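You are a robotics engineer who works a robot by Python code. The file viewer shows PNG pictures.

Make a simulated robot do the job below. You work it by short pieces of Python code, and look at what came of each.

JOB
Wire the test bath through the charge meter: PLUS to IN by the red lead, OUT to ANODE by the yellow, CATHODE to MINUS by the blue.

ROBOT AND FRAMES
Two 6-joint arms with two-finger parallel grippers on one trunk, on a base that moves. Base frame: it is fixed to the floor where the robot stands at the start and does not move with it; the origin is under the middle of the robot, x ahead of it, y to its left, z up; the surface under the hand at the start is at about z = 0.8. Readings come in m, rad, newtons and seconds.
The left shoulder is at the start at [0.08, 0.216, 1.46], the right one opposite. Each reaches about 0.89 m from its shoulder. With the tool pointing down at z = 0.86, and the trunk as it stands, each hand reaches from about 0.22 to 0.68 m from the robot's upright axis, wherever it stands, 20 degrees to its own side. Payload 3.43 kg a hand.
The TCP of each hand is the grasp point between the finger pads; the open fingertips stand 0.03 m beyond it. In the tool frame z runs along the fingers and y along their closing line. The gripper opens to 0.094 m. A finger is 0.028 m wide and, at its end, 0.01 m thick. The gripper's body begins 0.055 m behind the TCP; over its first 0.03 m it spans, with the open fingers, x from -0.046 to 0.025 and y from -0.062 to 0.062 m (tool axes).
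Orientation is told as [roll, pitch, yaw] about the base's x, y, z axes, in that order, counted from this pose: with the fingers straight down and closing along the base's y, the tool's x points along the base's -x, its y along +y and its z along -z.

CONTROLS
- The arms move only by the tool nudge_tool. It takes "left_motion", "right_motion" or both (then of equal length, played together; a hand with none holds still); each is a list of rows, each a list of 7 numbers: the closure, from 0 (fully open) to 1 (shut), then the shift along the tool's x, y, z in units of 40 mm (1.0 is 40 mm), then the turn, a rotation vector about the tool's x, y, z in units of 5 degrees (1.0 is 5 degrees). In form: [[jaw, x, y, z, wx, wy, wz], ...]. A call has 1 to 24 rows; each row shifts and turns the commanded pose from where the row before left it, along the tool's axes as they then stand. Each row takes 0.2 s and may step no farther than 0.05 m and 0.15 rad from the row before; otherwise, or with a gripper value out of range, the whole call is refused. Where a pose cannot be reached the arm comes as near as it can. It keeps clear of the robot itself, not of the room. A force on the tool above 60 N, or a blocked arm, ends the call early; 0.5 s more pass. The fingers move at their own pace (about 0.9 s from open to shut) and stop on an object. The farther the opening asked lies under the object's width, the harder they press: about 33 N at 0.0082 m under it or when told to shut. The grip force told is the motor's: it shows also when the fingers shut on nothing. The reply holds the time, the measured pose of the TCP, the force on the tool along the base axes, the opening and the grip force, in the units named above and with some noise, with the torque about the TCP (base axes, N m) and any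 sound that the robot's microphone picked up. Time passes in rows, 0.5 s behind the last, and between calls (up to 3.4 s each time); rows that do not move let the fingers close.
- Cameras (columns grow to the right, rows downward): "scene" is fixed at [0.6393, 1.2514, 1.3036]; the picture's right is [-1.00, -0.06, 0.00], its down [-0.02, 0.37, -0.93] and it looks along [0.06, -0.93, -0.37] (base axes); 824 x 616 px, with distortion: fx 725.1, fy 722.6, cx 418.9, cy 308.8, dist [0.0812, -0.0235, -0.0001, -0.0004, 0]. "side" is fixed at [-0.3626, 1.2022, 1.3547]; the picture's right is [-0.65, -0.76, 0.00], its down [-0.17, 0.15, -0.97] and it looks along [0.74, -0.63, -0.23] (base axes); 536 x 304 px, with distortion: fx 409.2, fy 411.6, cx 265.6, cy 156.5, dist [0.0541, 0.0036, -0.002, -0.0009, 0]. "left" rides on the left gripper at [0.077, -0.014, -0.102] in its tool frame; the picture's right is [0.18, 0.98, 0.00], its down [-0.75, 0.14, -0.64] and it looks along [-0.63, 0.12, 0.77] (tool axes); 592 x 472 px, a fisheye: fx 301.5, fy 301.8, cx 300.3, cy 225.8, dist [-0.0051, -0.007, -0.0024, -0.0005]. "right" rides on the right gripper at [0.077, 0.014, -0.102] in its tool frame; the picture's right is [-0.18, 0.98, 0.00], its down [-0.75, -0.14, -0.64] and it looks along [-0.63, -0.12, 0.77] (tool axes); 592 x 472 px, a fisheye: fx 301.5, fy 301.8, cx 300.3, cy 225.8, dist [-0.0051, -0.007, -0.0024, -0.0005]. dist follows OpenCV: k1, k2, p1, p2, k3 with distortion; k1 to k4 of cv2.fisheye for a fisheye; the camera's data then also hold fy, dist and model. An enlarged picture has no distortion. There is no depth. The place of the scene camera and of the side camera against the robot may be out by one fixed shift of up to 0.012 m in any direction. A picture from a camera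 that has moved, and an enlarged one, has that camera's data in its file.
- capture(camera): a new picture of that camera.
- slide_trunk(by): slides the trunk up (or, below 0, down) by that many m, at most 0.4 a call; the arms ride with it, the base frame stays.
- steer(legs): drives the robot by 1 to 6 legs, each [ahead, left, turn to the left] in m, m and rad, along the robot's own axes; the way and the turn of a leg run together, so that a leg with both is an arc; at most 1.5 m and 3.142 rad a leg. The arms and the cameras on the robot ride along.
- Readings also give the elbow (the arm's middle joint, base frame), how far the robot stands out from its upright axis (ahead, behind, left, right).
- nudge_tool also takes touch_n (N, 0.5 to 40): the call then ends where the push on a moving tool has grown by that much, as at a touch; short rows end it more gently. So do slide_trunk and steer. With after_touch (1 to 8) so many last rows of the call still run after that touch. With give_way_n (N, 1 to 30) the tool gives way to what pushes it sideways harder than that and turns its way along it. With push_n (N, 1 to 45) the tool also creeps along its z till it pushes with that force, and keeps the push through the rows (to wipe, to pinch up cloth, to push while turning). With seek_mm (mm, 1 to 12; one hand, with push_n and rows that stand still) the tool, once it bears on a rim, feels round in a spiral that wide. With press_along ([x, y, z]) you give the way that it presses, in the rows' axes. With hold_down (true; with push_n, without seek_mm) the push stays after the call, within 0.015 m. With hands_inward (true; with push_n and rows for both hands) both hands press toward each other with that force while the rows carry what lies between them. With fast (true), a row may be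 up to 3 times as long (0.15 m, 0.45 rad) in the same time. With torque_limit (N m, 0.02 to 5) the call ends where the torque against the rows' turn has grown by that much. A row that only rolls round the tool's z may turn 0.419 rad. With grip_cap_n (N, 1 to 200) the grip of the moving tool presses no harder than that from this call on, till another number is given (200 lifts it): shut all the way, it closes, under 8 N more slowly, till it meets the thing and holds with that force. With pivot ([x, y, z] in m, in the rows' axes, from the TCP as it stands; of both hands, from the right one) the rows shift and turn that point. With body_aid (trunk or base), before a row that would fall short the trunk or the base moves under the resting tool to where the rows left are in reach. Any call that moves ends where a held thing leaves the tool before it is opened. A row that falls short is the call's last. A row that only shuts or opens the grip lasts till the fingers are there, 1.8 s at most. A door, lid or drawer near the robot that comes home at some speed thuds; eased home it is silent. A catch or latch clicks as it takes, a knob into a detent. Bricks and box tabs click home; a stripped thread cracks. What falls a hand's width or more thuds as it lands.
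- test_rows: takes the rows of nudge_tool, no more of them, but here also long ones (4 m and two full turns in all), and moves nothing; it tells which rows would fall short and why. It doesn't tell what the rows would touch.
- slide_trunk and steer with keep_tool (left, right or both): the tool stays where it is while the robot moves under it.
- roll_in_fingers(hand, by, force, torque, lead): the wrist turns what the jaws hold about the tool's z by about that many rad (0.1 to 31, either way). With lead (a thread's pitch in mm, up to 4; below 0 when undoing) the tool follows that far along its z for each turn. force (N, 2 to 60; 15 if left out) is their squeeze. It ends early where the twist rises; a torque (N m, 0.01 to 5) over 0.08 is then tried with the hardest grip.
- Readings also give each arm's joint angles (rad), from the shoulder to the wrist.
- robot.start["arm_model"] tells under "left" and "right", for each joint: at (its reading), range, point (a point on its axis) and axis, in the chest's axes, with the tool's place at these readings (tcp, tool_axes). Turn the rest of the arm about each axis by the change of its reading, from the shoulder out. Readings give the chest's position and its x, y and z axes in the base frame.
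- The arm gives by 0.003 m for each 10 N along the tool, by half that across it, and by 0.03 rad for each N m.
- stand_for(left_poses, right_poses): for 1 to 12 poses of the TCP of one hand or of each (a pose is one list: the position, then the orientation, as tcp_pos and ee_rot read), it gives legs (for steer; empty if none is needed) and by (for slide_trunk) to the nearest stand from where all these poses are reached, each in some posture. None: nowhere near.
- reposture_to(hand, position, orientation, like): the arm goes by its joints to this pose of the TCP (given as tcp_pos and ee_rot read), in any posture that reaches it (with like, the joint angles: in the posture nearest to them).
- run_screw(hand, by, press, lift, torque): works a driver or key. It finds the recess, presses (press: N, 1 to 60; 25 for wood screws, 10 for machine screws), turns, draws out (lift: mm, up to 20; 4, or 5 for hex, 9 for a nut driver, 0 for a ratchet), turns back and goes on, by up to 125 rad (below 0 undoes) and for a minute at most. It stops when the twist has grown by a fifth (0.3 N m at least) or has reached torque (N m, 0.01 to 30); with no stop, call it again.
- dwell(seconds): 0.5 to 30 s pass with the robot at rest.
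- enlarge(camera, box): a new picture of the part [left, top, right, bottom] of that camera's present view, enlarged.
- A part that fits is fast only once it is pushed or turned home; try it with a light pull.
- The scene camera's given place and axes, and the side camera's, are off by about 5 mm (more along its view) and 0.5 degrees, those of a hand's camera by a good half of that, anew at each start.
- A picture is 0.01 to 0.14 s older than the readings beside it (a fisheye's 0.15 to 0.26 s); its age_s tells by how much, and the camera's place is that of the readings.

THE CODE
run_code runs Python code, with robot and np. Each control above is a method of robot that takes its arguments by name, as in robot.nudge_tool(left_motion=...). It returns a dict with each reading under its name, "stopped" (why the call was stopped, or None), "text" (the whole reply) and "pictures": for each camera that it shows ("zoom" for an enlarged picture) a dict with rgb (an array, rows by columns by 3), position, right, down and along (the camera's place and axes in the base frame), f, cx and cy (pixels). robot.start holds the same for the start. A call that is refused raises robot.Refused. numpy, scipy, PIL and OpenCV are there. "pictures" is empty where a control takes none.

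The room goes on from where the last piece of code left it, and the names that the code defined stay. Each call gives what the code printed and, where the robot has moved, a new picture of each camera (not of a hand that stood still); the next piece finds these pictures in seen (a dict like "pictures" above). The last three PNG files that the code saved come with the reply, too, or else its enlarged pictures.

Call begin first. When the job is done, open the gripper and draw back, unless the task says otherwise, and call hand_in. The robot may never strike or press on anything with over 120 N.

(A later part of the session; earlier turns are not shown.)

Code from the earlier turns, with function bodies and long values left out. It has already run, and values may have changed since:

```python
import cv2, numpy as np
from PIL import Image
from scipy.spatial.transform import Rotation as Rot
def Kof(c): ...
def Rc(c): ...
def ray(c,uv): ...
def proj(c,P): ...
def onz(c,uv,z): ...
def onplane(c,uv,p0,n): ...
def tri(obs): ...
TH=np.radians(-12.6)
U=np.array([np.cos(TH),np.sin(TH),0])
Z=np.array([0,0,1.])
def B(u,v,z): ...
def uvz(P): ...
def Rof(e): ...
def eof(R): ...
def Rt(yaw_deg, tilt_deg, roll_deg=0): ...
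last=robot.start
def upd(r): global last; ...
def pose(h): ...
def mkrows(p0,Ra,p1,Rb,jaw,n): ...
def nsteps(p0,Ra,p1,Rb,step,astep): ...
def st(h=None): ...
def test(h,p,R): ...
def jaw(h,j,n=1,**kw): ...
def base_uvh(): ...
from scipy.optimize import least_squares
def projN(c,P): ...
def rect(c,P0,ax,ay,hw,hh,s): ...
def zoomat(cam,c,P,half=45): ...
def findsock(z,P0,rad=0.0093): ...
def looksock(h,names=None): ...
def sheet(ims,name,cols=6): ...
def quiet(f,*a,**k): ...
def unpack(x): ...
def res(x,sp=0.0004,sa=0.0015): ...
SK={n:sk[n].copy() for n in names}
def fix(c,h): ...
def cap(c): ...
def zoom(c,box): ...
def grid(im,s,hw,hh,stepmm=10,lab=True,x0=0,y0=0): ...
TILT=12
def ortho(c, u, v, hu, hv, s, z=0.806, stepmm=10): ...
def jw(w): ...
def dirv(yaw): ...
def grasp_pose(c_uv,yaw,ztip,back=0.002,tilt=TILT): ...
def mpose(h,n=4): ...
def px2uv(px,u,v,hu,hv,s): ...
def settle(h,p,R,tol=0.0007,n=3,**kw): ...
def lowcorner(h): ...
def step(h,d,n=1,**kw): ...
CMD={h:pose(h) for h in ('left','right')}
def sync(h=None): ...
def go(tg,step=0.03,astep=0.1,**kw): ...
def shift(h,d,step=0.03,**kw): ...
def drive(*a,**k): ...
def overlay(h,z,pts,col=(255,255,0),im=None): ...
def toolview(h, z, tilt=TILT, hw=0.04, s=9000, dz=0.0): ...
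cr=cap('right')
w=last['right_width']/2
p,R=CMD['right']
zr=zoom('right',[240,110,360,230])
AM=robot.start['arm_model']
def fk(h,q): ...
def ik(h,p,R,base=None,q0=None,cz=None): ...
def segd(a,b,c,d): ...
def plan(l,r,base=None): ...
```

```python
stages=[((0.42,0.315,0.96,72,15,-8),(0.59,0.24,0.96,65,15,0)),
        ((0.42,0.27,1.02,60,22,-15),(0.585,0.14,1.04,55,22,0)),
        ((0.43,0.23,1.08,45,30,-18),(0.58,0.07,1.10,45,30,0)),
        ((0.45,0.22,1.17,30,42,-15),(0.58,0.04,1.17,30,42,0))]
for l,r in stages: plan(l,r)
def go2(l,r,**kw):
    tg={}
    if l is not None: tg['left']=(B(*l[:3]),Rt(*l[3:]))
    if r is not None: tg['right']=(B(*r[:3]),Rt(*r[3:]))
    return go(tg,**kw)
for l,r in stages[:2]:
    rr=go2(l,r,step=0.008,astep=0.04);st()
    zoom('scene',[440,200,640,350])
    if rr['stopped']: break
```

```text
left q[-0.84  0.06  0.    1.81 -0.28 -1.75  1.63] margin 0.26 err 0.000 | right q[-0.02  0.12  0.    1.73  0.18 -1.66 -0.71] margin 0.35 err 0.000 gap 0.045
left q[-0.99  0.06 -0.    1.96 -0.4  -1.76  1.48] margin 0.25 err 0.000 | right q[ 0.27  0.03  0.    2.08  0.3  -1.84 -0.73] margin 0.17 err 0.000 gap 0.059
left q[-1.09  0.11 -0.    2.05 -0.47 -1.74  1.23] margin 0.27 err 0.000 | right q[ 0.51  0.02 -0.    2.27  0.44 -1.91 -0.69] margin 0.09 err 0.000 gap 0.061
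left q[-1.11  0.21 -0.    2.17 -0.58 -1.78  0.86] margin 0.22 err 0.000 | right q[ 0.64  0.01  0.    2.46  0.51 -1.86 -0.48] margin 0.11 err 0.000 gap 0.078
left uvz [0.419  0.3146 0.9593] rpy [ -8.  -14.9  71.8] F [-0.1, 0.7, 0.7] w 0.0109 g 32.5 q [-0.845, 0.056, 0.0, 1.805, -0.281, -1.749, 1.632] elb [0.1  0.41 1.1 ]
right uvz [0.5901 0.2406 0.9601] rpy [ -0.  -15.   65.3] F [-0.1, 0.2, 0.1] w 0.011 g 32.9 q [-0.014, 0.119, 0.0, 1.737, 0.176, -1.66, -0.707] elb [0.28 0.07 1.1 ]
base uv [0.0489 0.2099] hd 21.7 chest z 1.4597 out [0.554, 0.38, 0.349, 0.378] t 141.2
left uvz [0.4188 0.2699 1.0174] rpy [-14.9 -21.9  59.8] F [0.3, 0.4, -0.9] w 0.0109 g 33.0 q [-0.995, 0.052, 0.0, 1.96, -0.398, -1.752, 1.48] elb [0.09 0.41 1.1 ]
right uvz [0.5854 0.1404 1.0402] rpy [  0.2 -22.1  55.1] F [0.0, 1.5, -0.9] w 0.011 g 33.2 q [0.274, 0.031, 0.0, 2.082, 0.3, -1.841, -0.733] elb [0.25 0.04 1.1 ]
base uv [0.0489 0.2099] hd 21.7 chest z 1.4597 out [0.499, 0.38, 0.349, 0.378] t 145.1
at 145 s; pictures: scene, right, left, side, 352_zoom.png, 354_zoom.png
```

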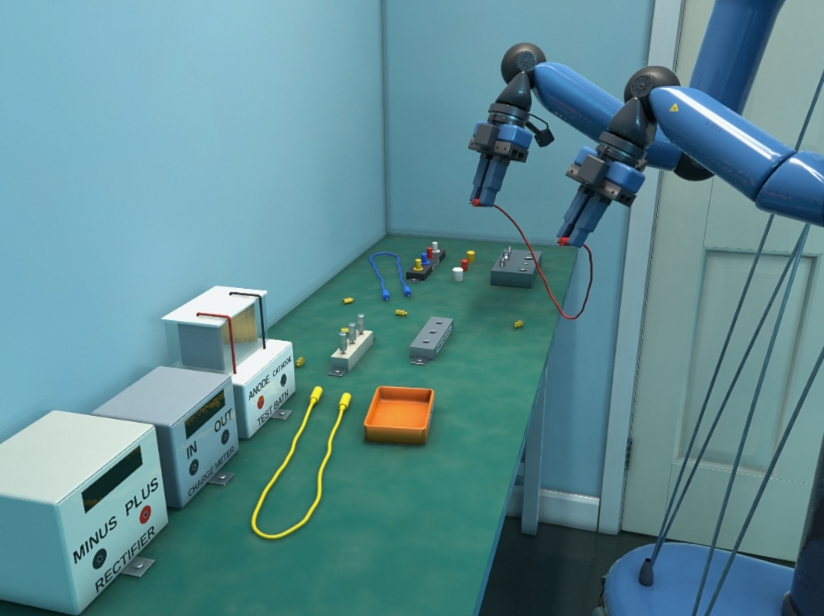

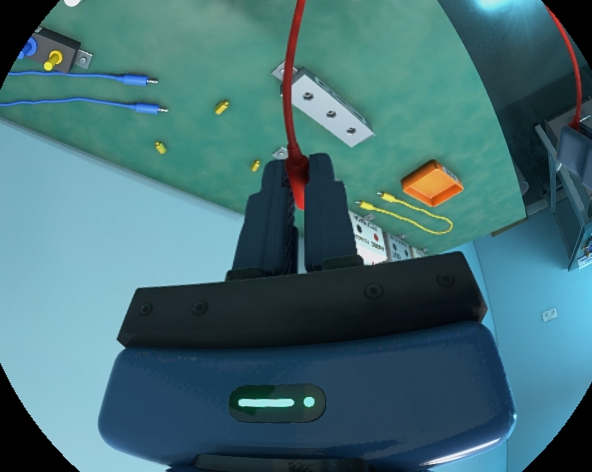

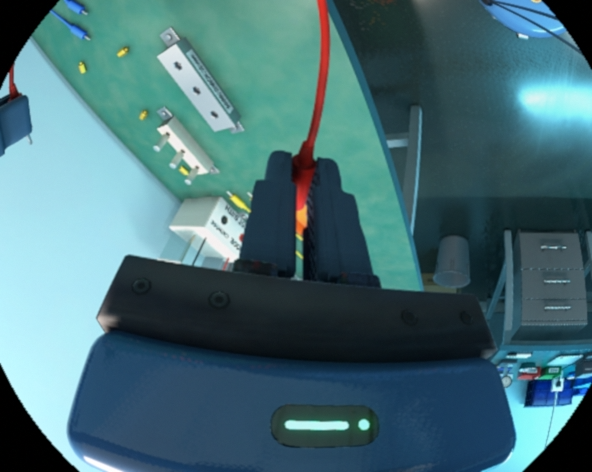

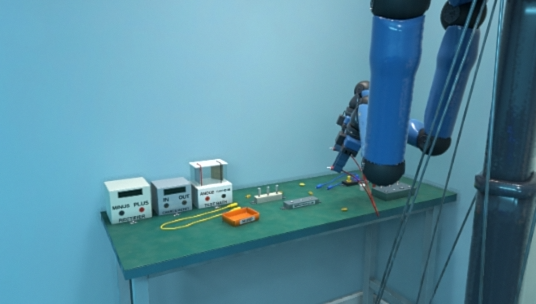

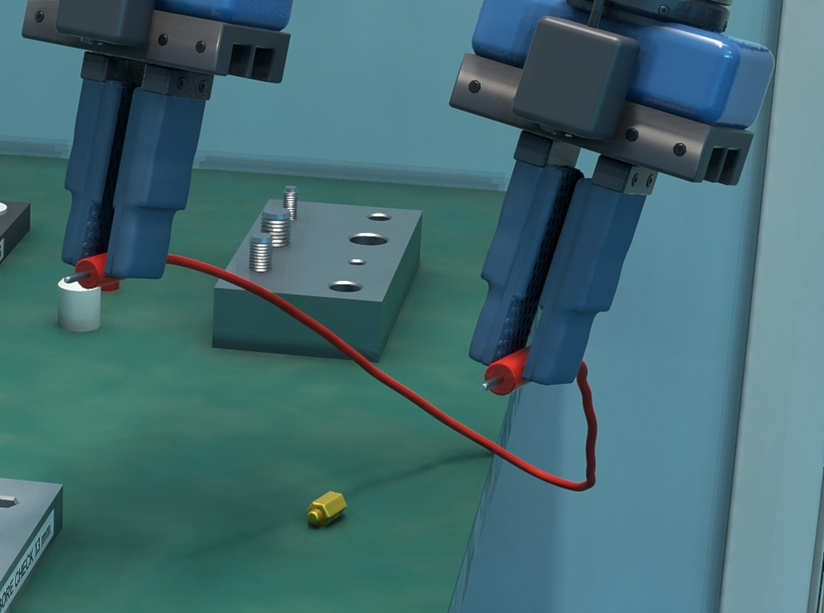

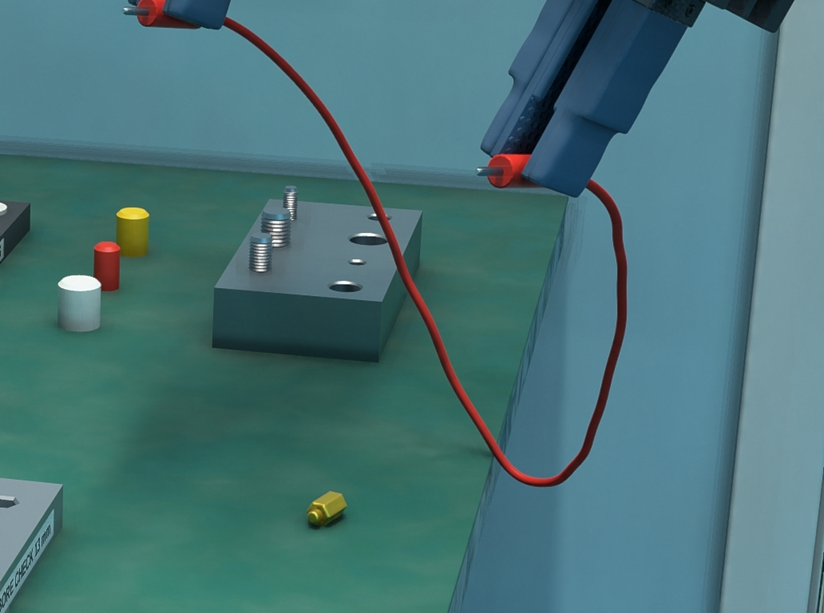

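```python
l1,r1=(0.43,0.27,1.12,45,35,-12),(0.58,0.11,1.13,40,38,0)
l2,r2=(0.454,0.489,1.13,22,35,0),(0.536,0.285,1.13,22,35,0)
plan(l1,r1);plan(l2,r2)
go2(l1,r1,step=0.012,astep=0.05);go2(l2,r2,step=0.012,astep=0.05);st()
drive(0.05,0.76,0);st()
```

```text
left q[-1.06  0.14 -0.    2.14 -0.6  -1.89  1.09] margin 0.11 err 0.000 | right q[ 0.42 -0.03  0.    2.37  0.44 -1.79 -0.52] margin 0.20 err 0.000 gap 0.078
left q[-0.36  0.04  0.    2.32 -0.21 -1.77  0.26] margin 0.23 err 0.000 | right q[-0.35  0.04 -0.    2.32 -0.2  -1.77  0.25] margin 0.24 err 0.000 gap 0.070
note: resync left [ -11.2   -0.4 -102.6]
note: resync right [  5.7  26.8 -79.6]
left uvz [0.4535 0.4886 1.1287] rpy [ -0.1 -35.   22.4] F [0.1, 0.7, 0.2] w 0.0109 g 33.2 q [-0.365, 0.04, 0.0, 2.318, -0.211, -1.775, 0.265] elb [0.09 0.44 1.1 ]
right uvz [0.5362 0.2857 1.1309] rpy [ -0.1 -34.8  22.2] F [-0.1, 0.6, 0.5] w 0.011 g 32.9 q [-0.353, 0.04, 0.0, 2.321, -0.201, -1.78, 0.248] elb [0.24 0.08 1.1 ]
base uv [0.0489 0.21  ] hd 21.7 chest z 1.4597 out [0.509, 0.38, 0.349, 0.378] t 151.1
left uvz [0.5363 0.8489 1.1306] rpy [ -0.2 -34.9  -0. ] F [0.5, -0.7, 0.0] w 0.0109 g 33.0 q [-0.363, 0.04, 0.0, 2.318, -0.206, -1.773, 0.258] elb [0.19 0.94 1.1 ]
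right uvz [0.5355 0.6313 1.1299] rpy [ -0.1 -34.7   0.3] F [1.0, 0.3, -0.5] w 0.011 g 33.0 q [-0.353, 0.04, 0.0, 2.321, -0.201, -1.78, 0.248] elb [0.19 0.54 1.1 ]
base uv [0.054  0.7423] hd 0.1 chest z 1.4601 out [0.509, 0.352, 0.367, 0.35] t 156.3
at 156 s; pictures: scene, right, left, side
```

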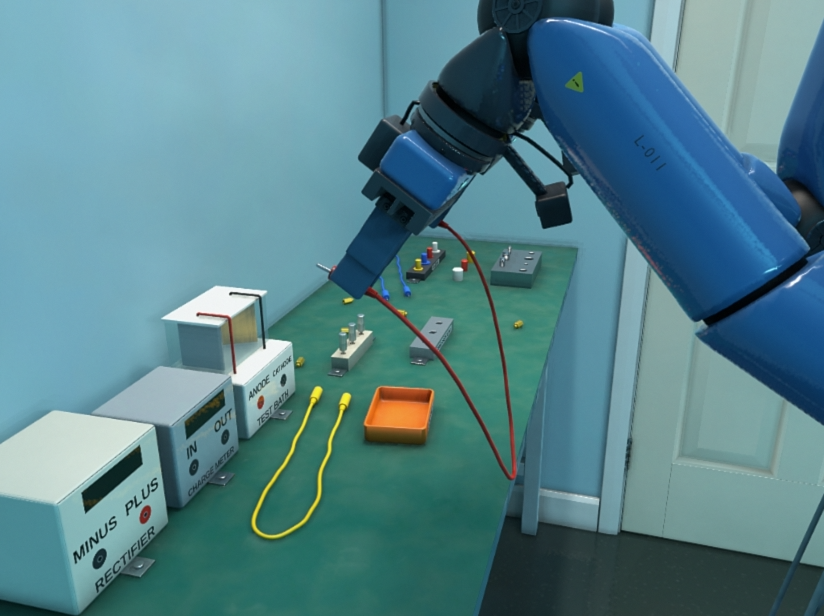

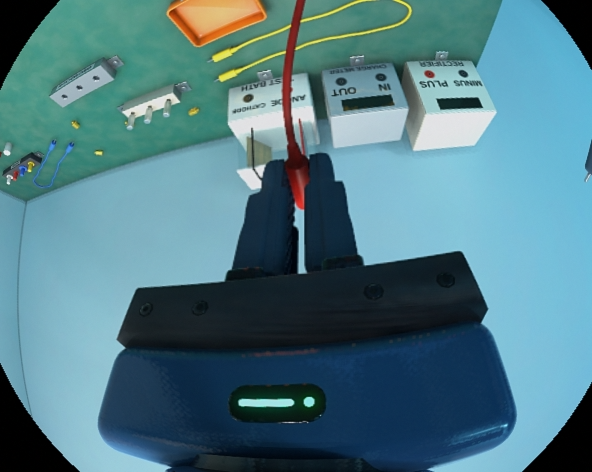

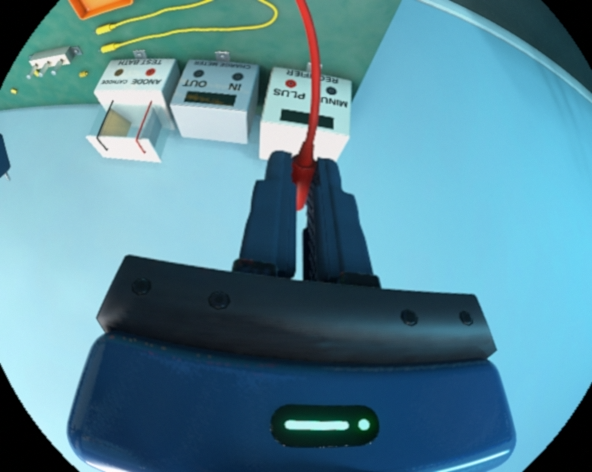

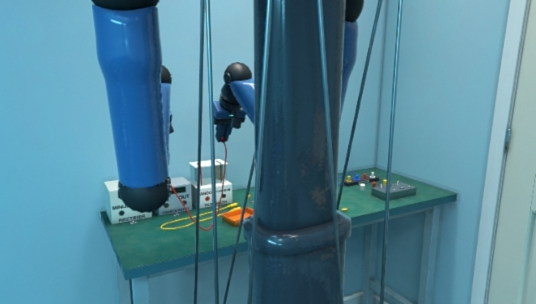

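```python
_go=go
class Short(Exception): pass
def go(tg,**kw):
    r=_go(tg,**kw)
    if not r['stopped']:
        for h in tg:
            e=np.linalg.norm(pose(h)[0]-CMD[h][0])
            if e>0.008:
                print(r['text']);sync();raise Short(f'{h} short by {e:.3f}')
    return r
drive(0.14,0.77,0);st()
l1,r1=(0.65,0.86,1.03,0,25,0),(0.63,0.66,1.03,0,25,0)
l2,r2=(0.72,0.84,0.90,0,12,0),(0.66,0.65,0.92,10,15,0)
plan(l1,r1);plan(l2,r2)
go2(l1,r1,step=0.01,astep=0.05)
zoom('scene',[200,330,560,600])
go2(l2,r2,step=0.008,astep=0.05);st()
```

```text
left uvz [0.6227 0.8772 1.1302] rpy [ -0.2 -35.   -0.1] F [0.0, 0.4, 0.5] w 0.0109 g 32.8 q [-0.363, 0.04, 0.0, 2.318, -0.206, -1.773, 0.258] elb [0.27 0.97 1.1 ]
right uvz [0.6226 0.6572 1.13  ] rpy [  0.  -34.6   0.2] F [0.2, 0.5, -0.5] w 0.011 g 33.2 q [-0.353, 0.04, 0.0, 2.321, -0.201, -1.78, 0.248] elb [0.27 0.57 1.1 ]
base uv [0.1426 0.7685] hd 0.1 chest z 1.4587 out [0.509, 0.398, 0.378, 0.363] t 159.0
left q[-0.35  0.08 -0.    1.98 -0.15 -1.64  0.31] margin 0.37 err 0.000 | right q[-0.32  0.01 -0.    2.06 -0.13 -1.65  0.28] margin 0.36 err 0.000 gap 0.052
left q[-0.31  0.35  0.    1.24 -0.06 -1.39  0.31] margin 0.62 err 0.000 | right q[-0.22  0.11  0.    1.63 -0.01 -1.47  0.05] margin 0.53 err 0.000 gap 0.068
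left uvz [0.7213 0.8385 0.8993] rpy [ -0.2 -12.3   0.2] F [-0.2, 0.1, -0.2] w 0.0109 g 33.2 q [-0.309, 0.346, 0.0, 1.244, -0.063, -1.384, 0.318] elb [0.37 0.93 1.13]
right uvz [0.6612 0.6506 0.9207] rpy [ -0.3 -15.4  10. ] F [1.2, -0.9, -0.2] w 0.011 g 33.0 q [-0.227, 0.103, 0.0, 1.63, -0.019, -1.466, 0.054] elb [0.3  0.57 1.1 ]
base uv [0.1426 0.7685] hd 0.1 chest z 1.4587 out [0.609, 0.398, 0.378, 0.363] t 167.1
at 167 s; pictures: scene, right, left, side, 364_zoom.png
```

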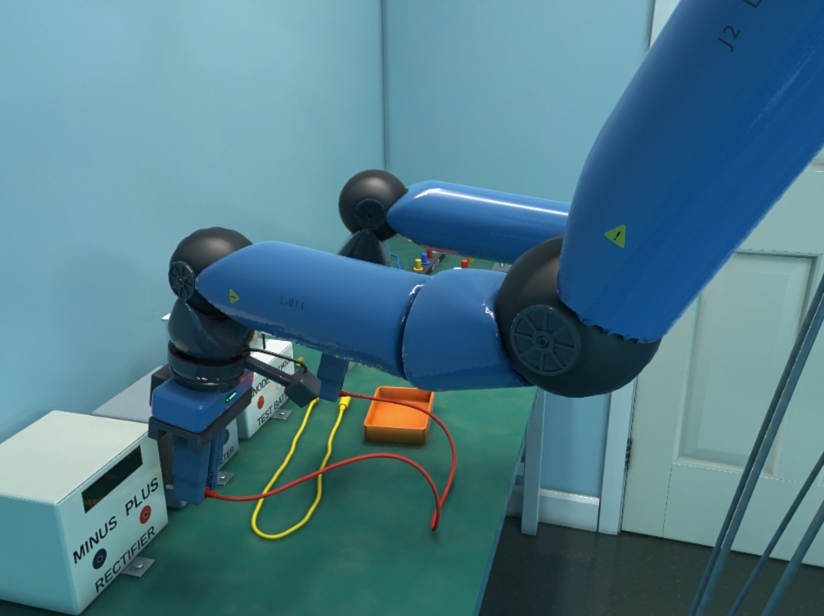

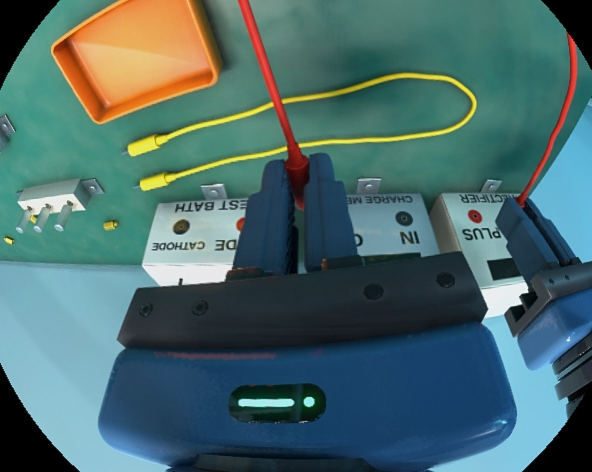

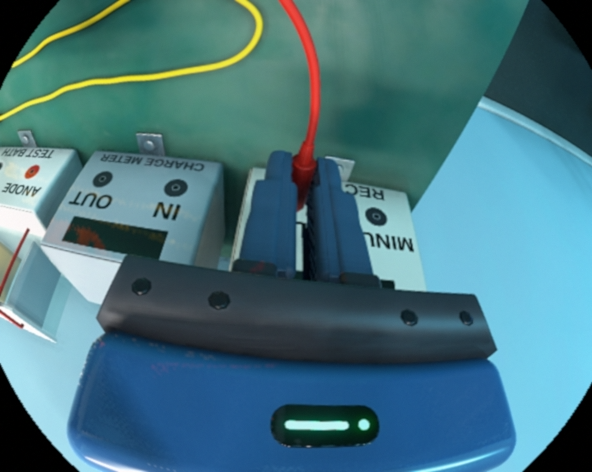

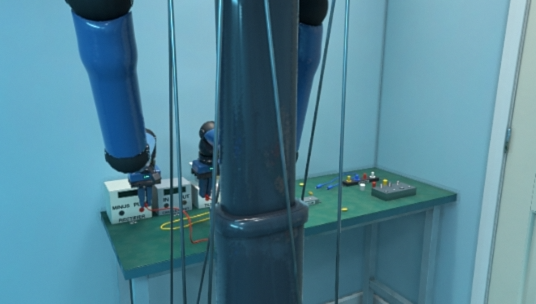

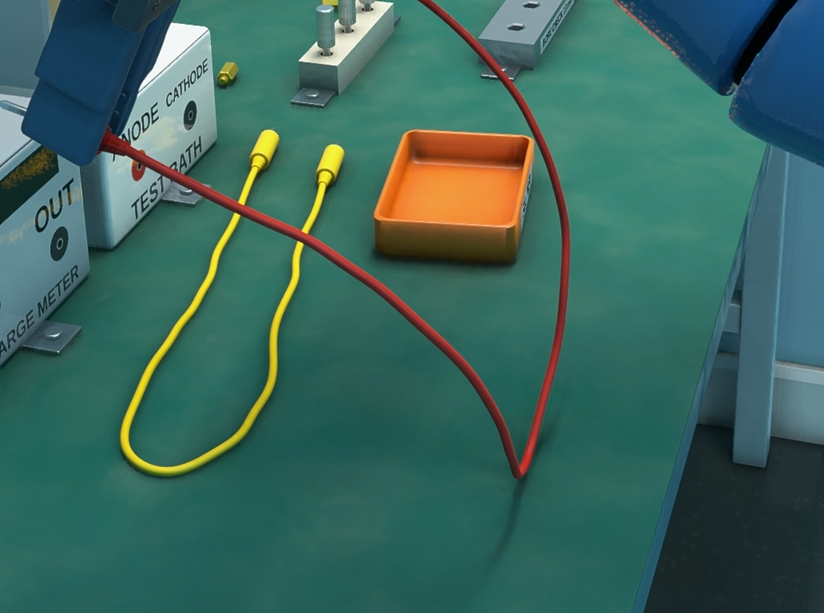

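```python
YAW0=0.4;N=dirv(YAW0);LAT=dirv(YAW0+90)
t=np.radians(TILT);FT=np.array([-np.cos(t),0,np.sin(t)]);UT=np.array([-np.sin(t),0,-np.cos(t)])
PIN={'left':np.array([0,0,0.03])+FT*0.031+UT*0.0028,'right':np.array([0,-0.003,0.03])+FT*0.031+UT*0.0028}
def pin(h,cmd=False):
    p,R=CMD[h] if cmd else pose(h);return p+R@PIN[h]
def aim(h,n,gap,tilt=TILT,yaw=YAW0):
    R=Rt(yaw,tilt);return SK[n]-N*gap-R@PIN[h],R
go({'left':aim('left','PLUS',0.008),'right':(B(0.72,0.655,0.90),Rt(10,15))},step=0.004);upd(robot.dwell(seconds=0.5));st()
print(uvz(pin('left')-SK['PLUS']))
def look(cam,P,half):
    c=cap(cam);uv=proj(c,P);H,W=c['rgb'].shape[:2];hx=half*(W/H if cam in('scene','side') else 1)
    x=np.clip(uv[0],hx,W-hx);y=np.clip(uv[1],half,H-half)
    return zoom(cam,[x-hx,y-half,x+hx,y+half])
za=look('scene',SK['PLUS']-N*0.02,45);zb=look('right',SK['PLUS']-N*0.02,45)
print(proj(za,SK['PLUS']),proj(za,pin('left')),proj(zb,SK['PLUS']),proj(zb,pin('left')))
```

```text
left uvz [0.7382 0.838  0.863 ] rpy [  0.3 -12.1   0.2] F [0.6, 0.4, 0.4] w 0.0109 g 33.0 q [-0.3, 0.435, 0.0, 0.99, -0.072, -1.223, 0.319] elb [0.4  0.93 1.15]
right uvz [0.7218 0.6559 0.8995] rpy [ -0.3 -15.3   9.9] F [0.8, 0.4, 0.4] w 0.011 g 33.3 q [-0.211, 0.279, 0.0, 1.335, -0.016, -1.346, 0.038] elb [0.36 0.58 1.12]
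base uv [0.1426 0.7685] hd 0.1 chest z 1.4587 out [0.629, 0.398, 0.378, 0.363] t 171.4
[-0.0084 -0.0016  0.0004]
[295.2189 283.3656] [349.7186 284.8512] [174.5775 387.7698] [193.357  364.2408]
at 171 s; pictures: scene, right, left, side, 370_zoom.png, 372_zoom.png
```

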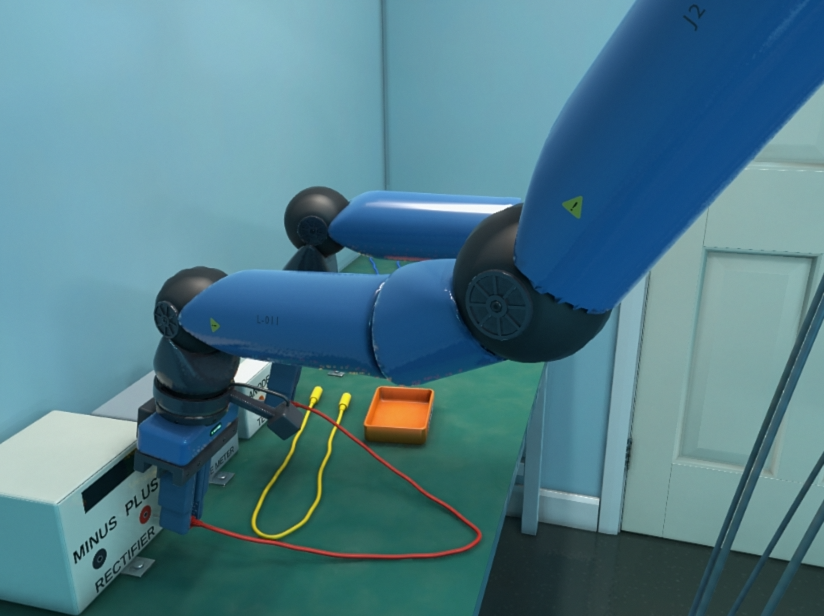

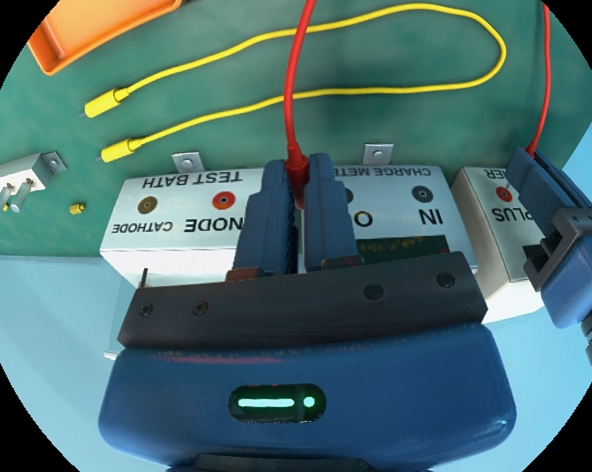

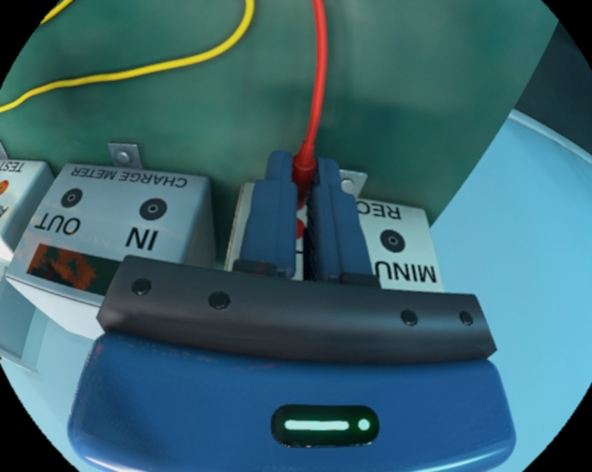

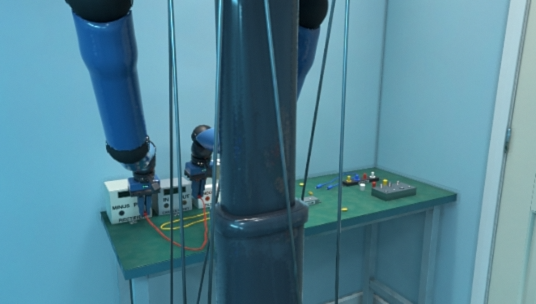

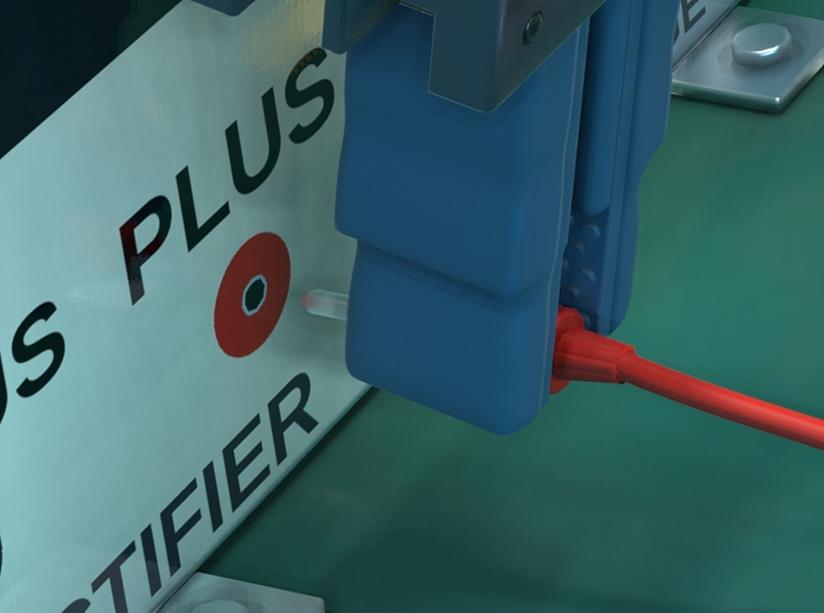

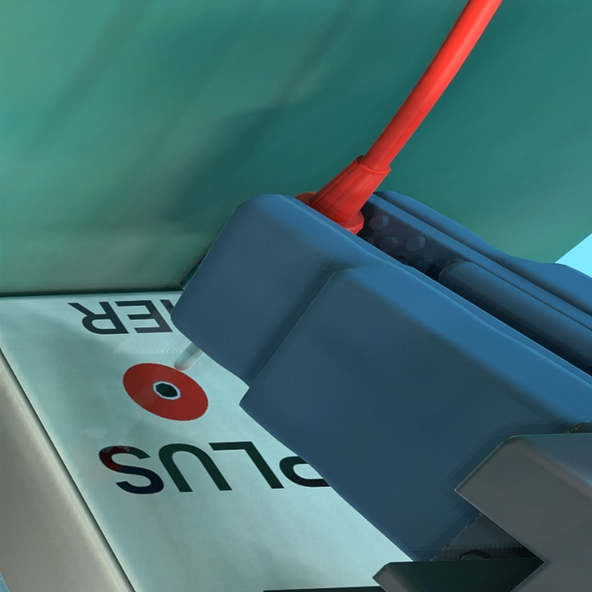

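```python
def anchor(c,uv,P):
    o,d=ray(c,uv);c=dict(c);v=P-o;c['position']=o+(v-d*(v@d));return c
def nlz(d): return (np.array([d@N,d@LAT,d[2]])*1000).round(1)
def rel(n,views):
    # views: (cam, socket px, pin ball centre px, boot end px)
    cs=[anchor(v[0],v[1],SK[n]) for v in views]
    a,ea=tri([(c,v[2]) for c,v in zip(cs,views)]);b,eb=tri([(c,v[3]) for c,v in zip(cs,views)])
    d=a-b;print('ball',nlz(a-SK[n]),(ea*1000).round(2),'boot',nlz(b-SK[n]),(eb*1000).round(2),'len',round(np.linalg.norm(d)*1000,1),'yaw',round(np.degrees(np.arctan2(d@LAT,d@N)),1),'pitch',round(np.degrees(np.arctan2(d[2],d@N)),1))
    return a,b
a,b=rel('PLUS',[(za,(254.5,294.5),(314,302),(628,364)),(zb,(166.5,390.5),(181,363.5),(373,167))])
def crop(z,c,half=70,k=5):
    im=np.array(Image.fromarray(z['rgb']).crop((c[0]-half,c[1]-half,c[0]+half,c[1]+half)).resize((2*half*k,2*half*k),Image.BICUBIC))
    im=np.clip((im.astype(float)-im.min())*255/(np.percentile(im,99.5)-im.min()),0,255).astype(np.uint8)
    for t_ in range(-half,half):
        if (c[0]+t_)%10==0: x=int((t_+half+.5)*k);cv2.line(im,(x,0),(x,8),(255,255,0),1);cv2.putText(im,str(c[0]+t_),(x-12,20),0,0.35,(255,255,0),1)
        if (c[1]+t_)%10==0: y=int((t_+half+.5)*k);cv2.line(im,(0,y),(8,y),(255,255,0),1);cv2.putText(im,str(c[1]+t_),(10,y+4),0,0.35,(255,255,0),1)
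    return im
sheet([crop(za,(290,300)),crop(zb,(180,370))],'c.png')
```

```text
ball [-8.7 -1.9 -0.8] [0.18 0.18] boot [-61.5  -1.8  -0.7] [0.56 0.56] len 52.8 yaw -0.1 pitch -0.2
at 171 s; pictures: c.png
```

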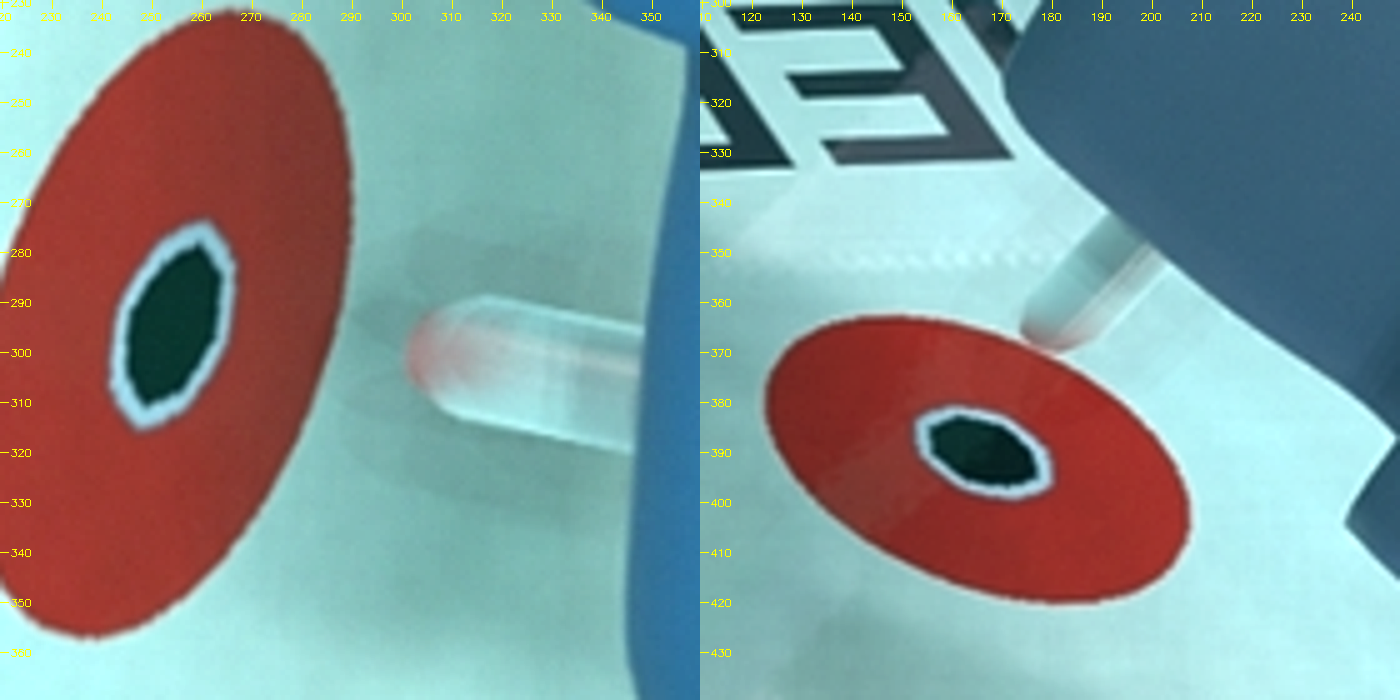

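```python
shift('left',N*0.004+LAT*0.0019+Z*0.0008,step=0.002);upd(robot.dwell(seconds=0.5));st('left');print(nlz(pin('left')-SK['PLUS']))
za=look('scene',SK['PLUS']-N*0.02,45);zb=look('right',SK['PLUS']-N*0.02,45)
sheet([crop(za,(280,300)),crop(zb,(180,380))],'c.png')
```

```text
left uvz [0.745  0.8394 0.8644] rpy [  0.3 -12.2   0.2] F [-0.1, 0.1, 0.5] w 0.0109 g 32.8 q [-0.295, 0.45, 0.0, 0.969, -0.07, -1.216, 0.316] elb [0.41 0.93 1.15]
[-1.5 -0.1  1.8]
at 173 s; pictures: scene, left, side, c.png
```

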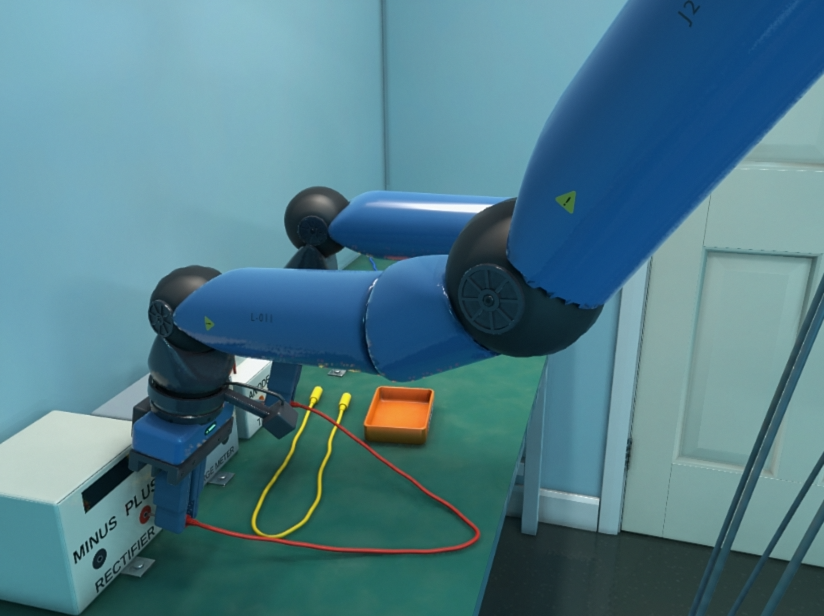

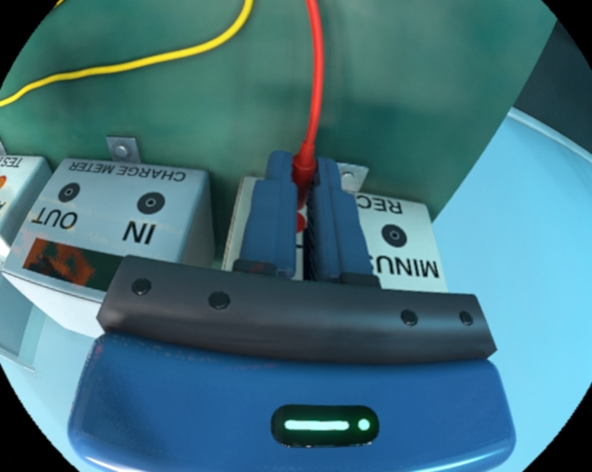

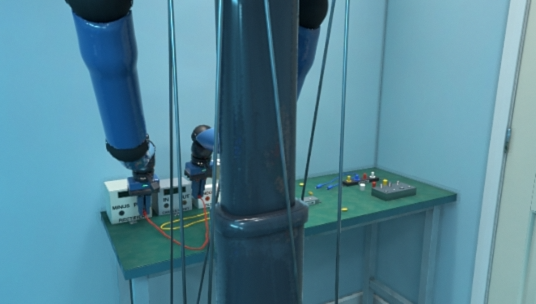

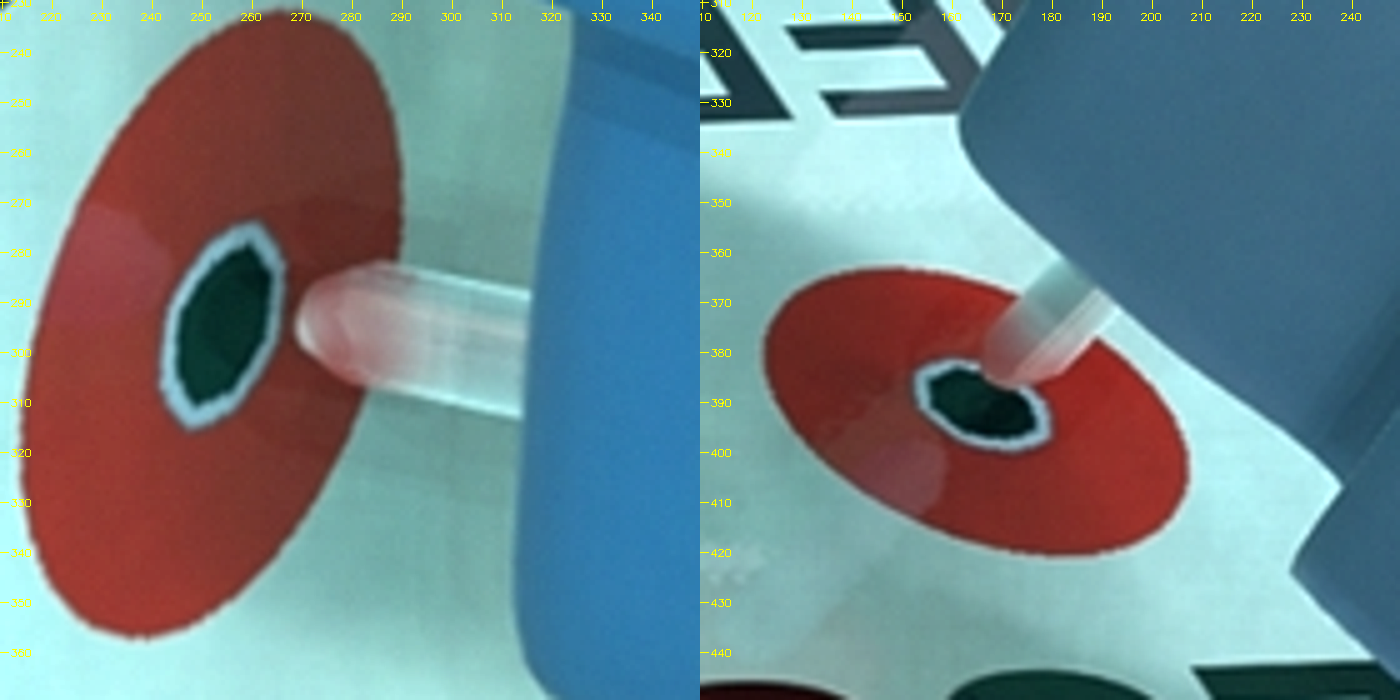

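```python
def relp(n,views):
    cs=[anchor(v[0],v[1],SK[n]) for v in views]
    a,ea=tri([(c,v[2]) for c,v in zip(cs,views)]);print('ball',nlz(a-SK[n]),(ea*1000).round(2));return a-SK[n]
d=relp('PLUS',[(za,(254.5,294.5),(281,294)),(zb,(166.3,390.5),(172.5,380.5))])
def F(h): return np.array([np.array(last[h+'_force'])@N,np.array(last[h+'_force'])@LAT,last[h+'_force'][2]]).round(1)
def sounds(r): return [l for l in r['text'].split('\n') if any(k in l.lower() for k in ('sound','click','heard','thud'))]
if abs(d@LAT)<0.001 and abs(d[2])<0.001:
    shift('left',-LAT*(d@LAT)-Z*d[2])
    for i in range(4):
        r=shift('left',N*0.003,step=0.001,touch_n=12)
        print(nlz(pin('left')-SK['PLUS']),F('left'),last['left_moment'],sounds(r))
        if r['stopped'] or np.linalg.norm(F('left'))>12: break
za=look('scene',SK['PLUS']-N*0.02,45);zb=look('right',SK['PLUS']-N*0.02,45)
```

```text
ball [-3.8 -1.1  0.1] [0.07 0.07]
at 173 s; pictures: 382_zoom.png, 384_zoom.png
```

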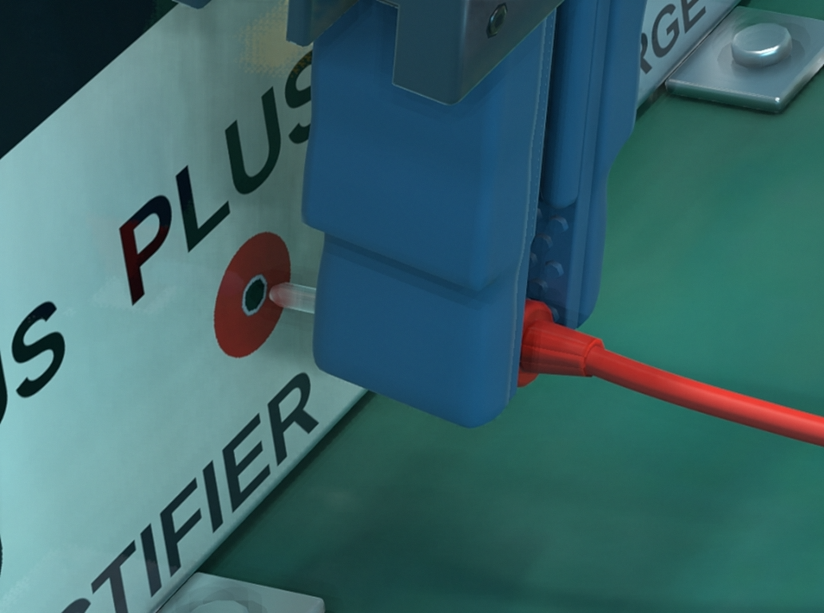

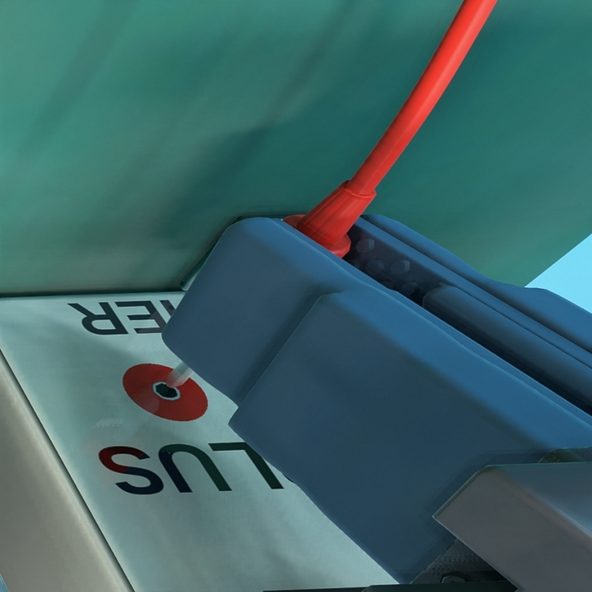

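```python
shift('left',LAT*0.0009)
for i in range(4):
    r=shift('left',N*0.003,step=0.001,touch_n=12)
    print(nlz(pin('left')-SK['PLUS']),F('left'),last['left_moment'],sounds(r))
    if r['stopped'] or np.linalg.norm(F('left'))>12: break
za=look('scene',SK['PLUS']-N*0.02,45);zb=look('right',SK['PLUS']-N*0.02,45)
```

```text
[0.  1.4 2.3] [ 0.4 -0.9 -0.2] [-0.02, 0.0, 0.03] []
[ 2.4 -0.5  0.8] [-1.  -0.9 -1.3] [-0.02, 0.06, -0.05] []
[4.7 1.5 0.9] [-4.4 -3.  -1. ] [-0.02, 0.16, -0.07] []
[7.6 0.3 1.2] [-4.2 -1.2 -1.3] [0.0, 0.11, -0.04] []
at 177 s; pictures: scene, left, side, 391_zoom.png, 393_zoom.png
```

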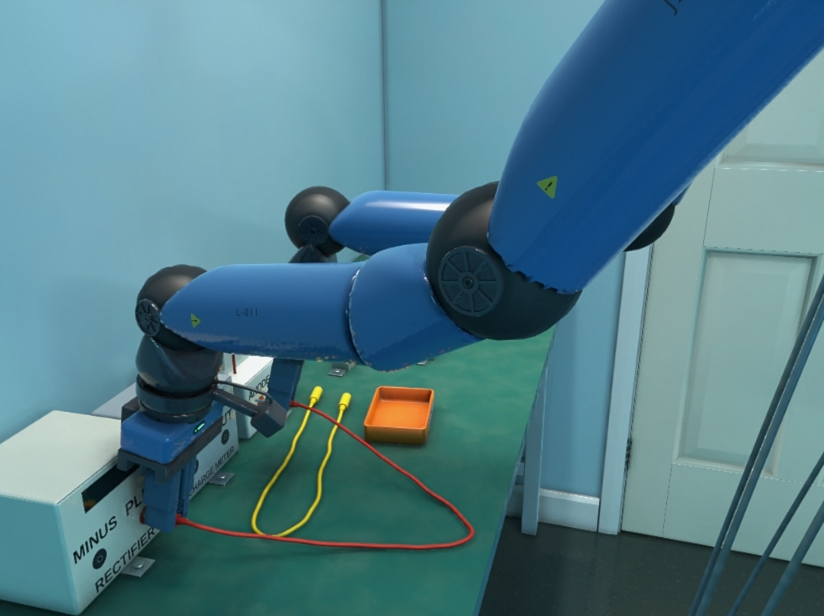

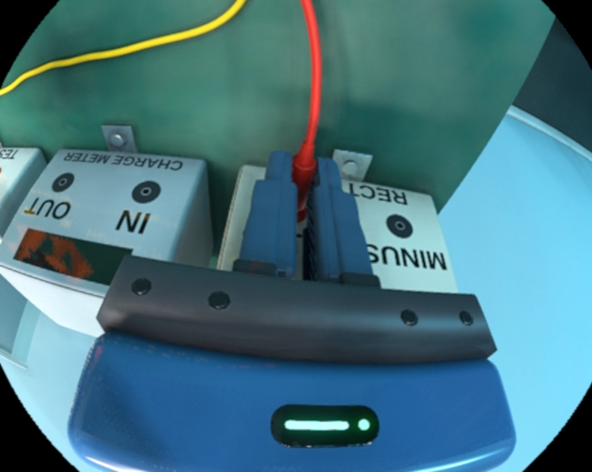

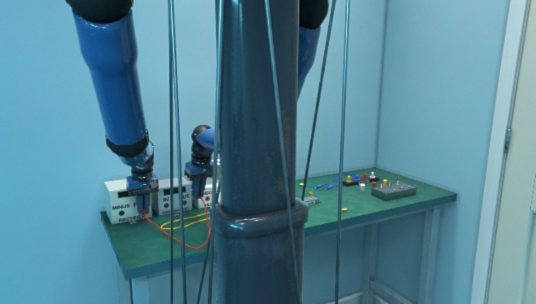

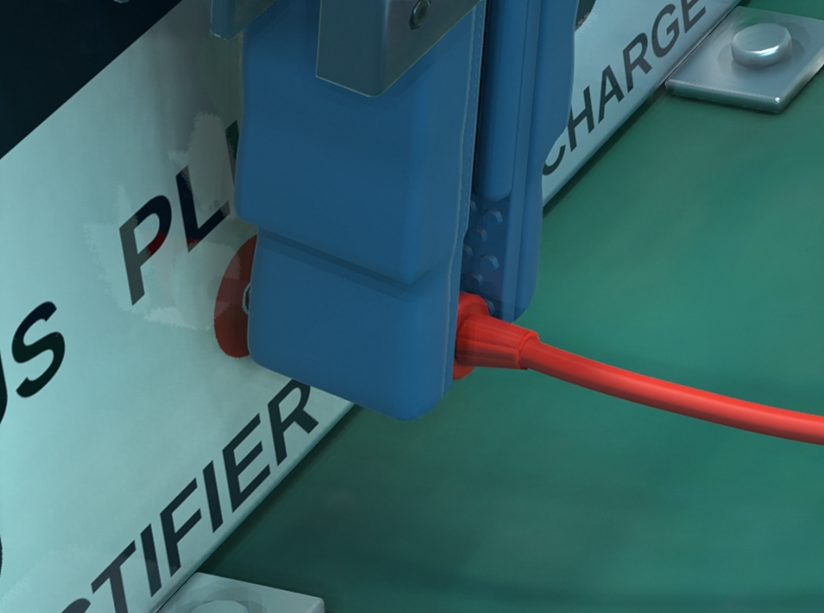

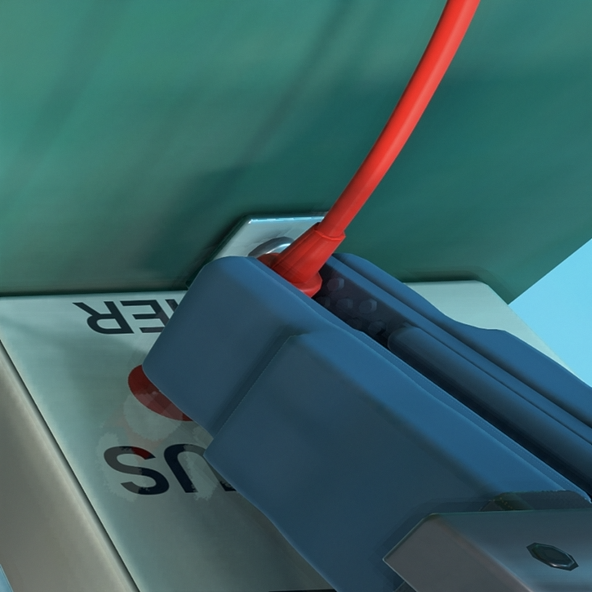

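```python
def push_home(h,n,fmax=16,nmax=8,d=0.0015):
    for i in range(nmax):
        r=shift(h,N*d,step=0.00075)
        print(nlz(pin(h)-SK[n]),F(h),last[h+'_moment'],last[h+'_width'],sounds(r))
        if r['stopped'] or np.linalg.norm(F(h))>fmax: break
push_home('left','PLUS')
za=look('scene',SK['PLUS']-N*0.02,45);zb=look('right',SK['PLUS']-N*0.02,45)
```

```text
[ 8.5 -0.1  1.4] [-7.4 -1.5 -1. ] [0.04, 0.23, -0.06] 0.0109 []
[ 8.6 -0.   1.3] [-7.7 -3.7  0. ] [-0.05, 0.24, -0.12] 0.0109 []
[9.4 1.5 0.1] [-10.   -3.1   2.5] [-0.06, 0.24, -0.09] 0.0109 []
[ 9.6  1.5 -0. ] [-10.1  -1.    1.5] [-0.01, 0.28, -0.06] 0.0109 []
[13.4  1.8  1.1] [-8.4 -2.   2.4] [0.0, 0.19, -0.08] 0.0109 ['heard: snap']
[14.   1.3  1.4] [-8.2 -1.9  0.5] [-0.01, 0.27, -0.04] 0.0109 []
[14.1  1.2  1.2] [-13.3  -2.7   1.1] [-0.04, 0.31, -0.03] 0.0107 []
[14.1  1.4  1.2] [-16.6  -2.1   2.1] [0.04, 0.32, 0.01] 0.0108 []
at 184 s; pictures: scene, left, side, 404_zoom.png, 406_zoom.png
```

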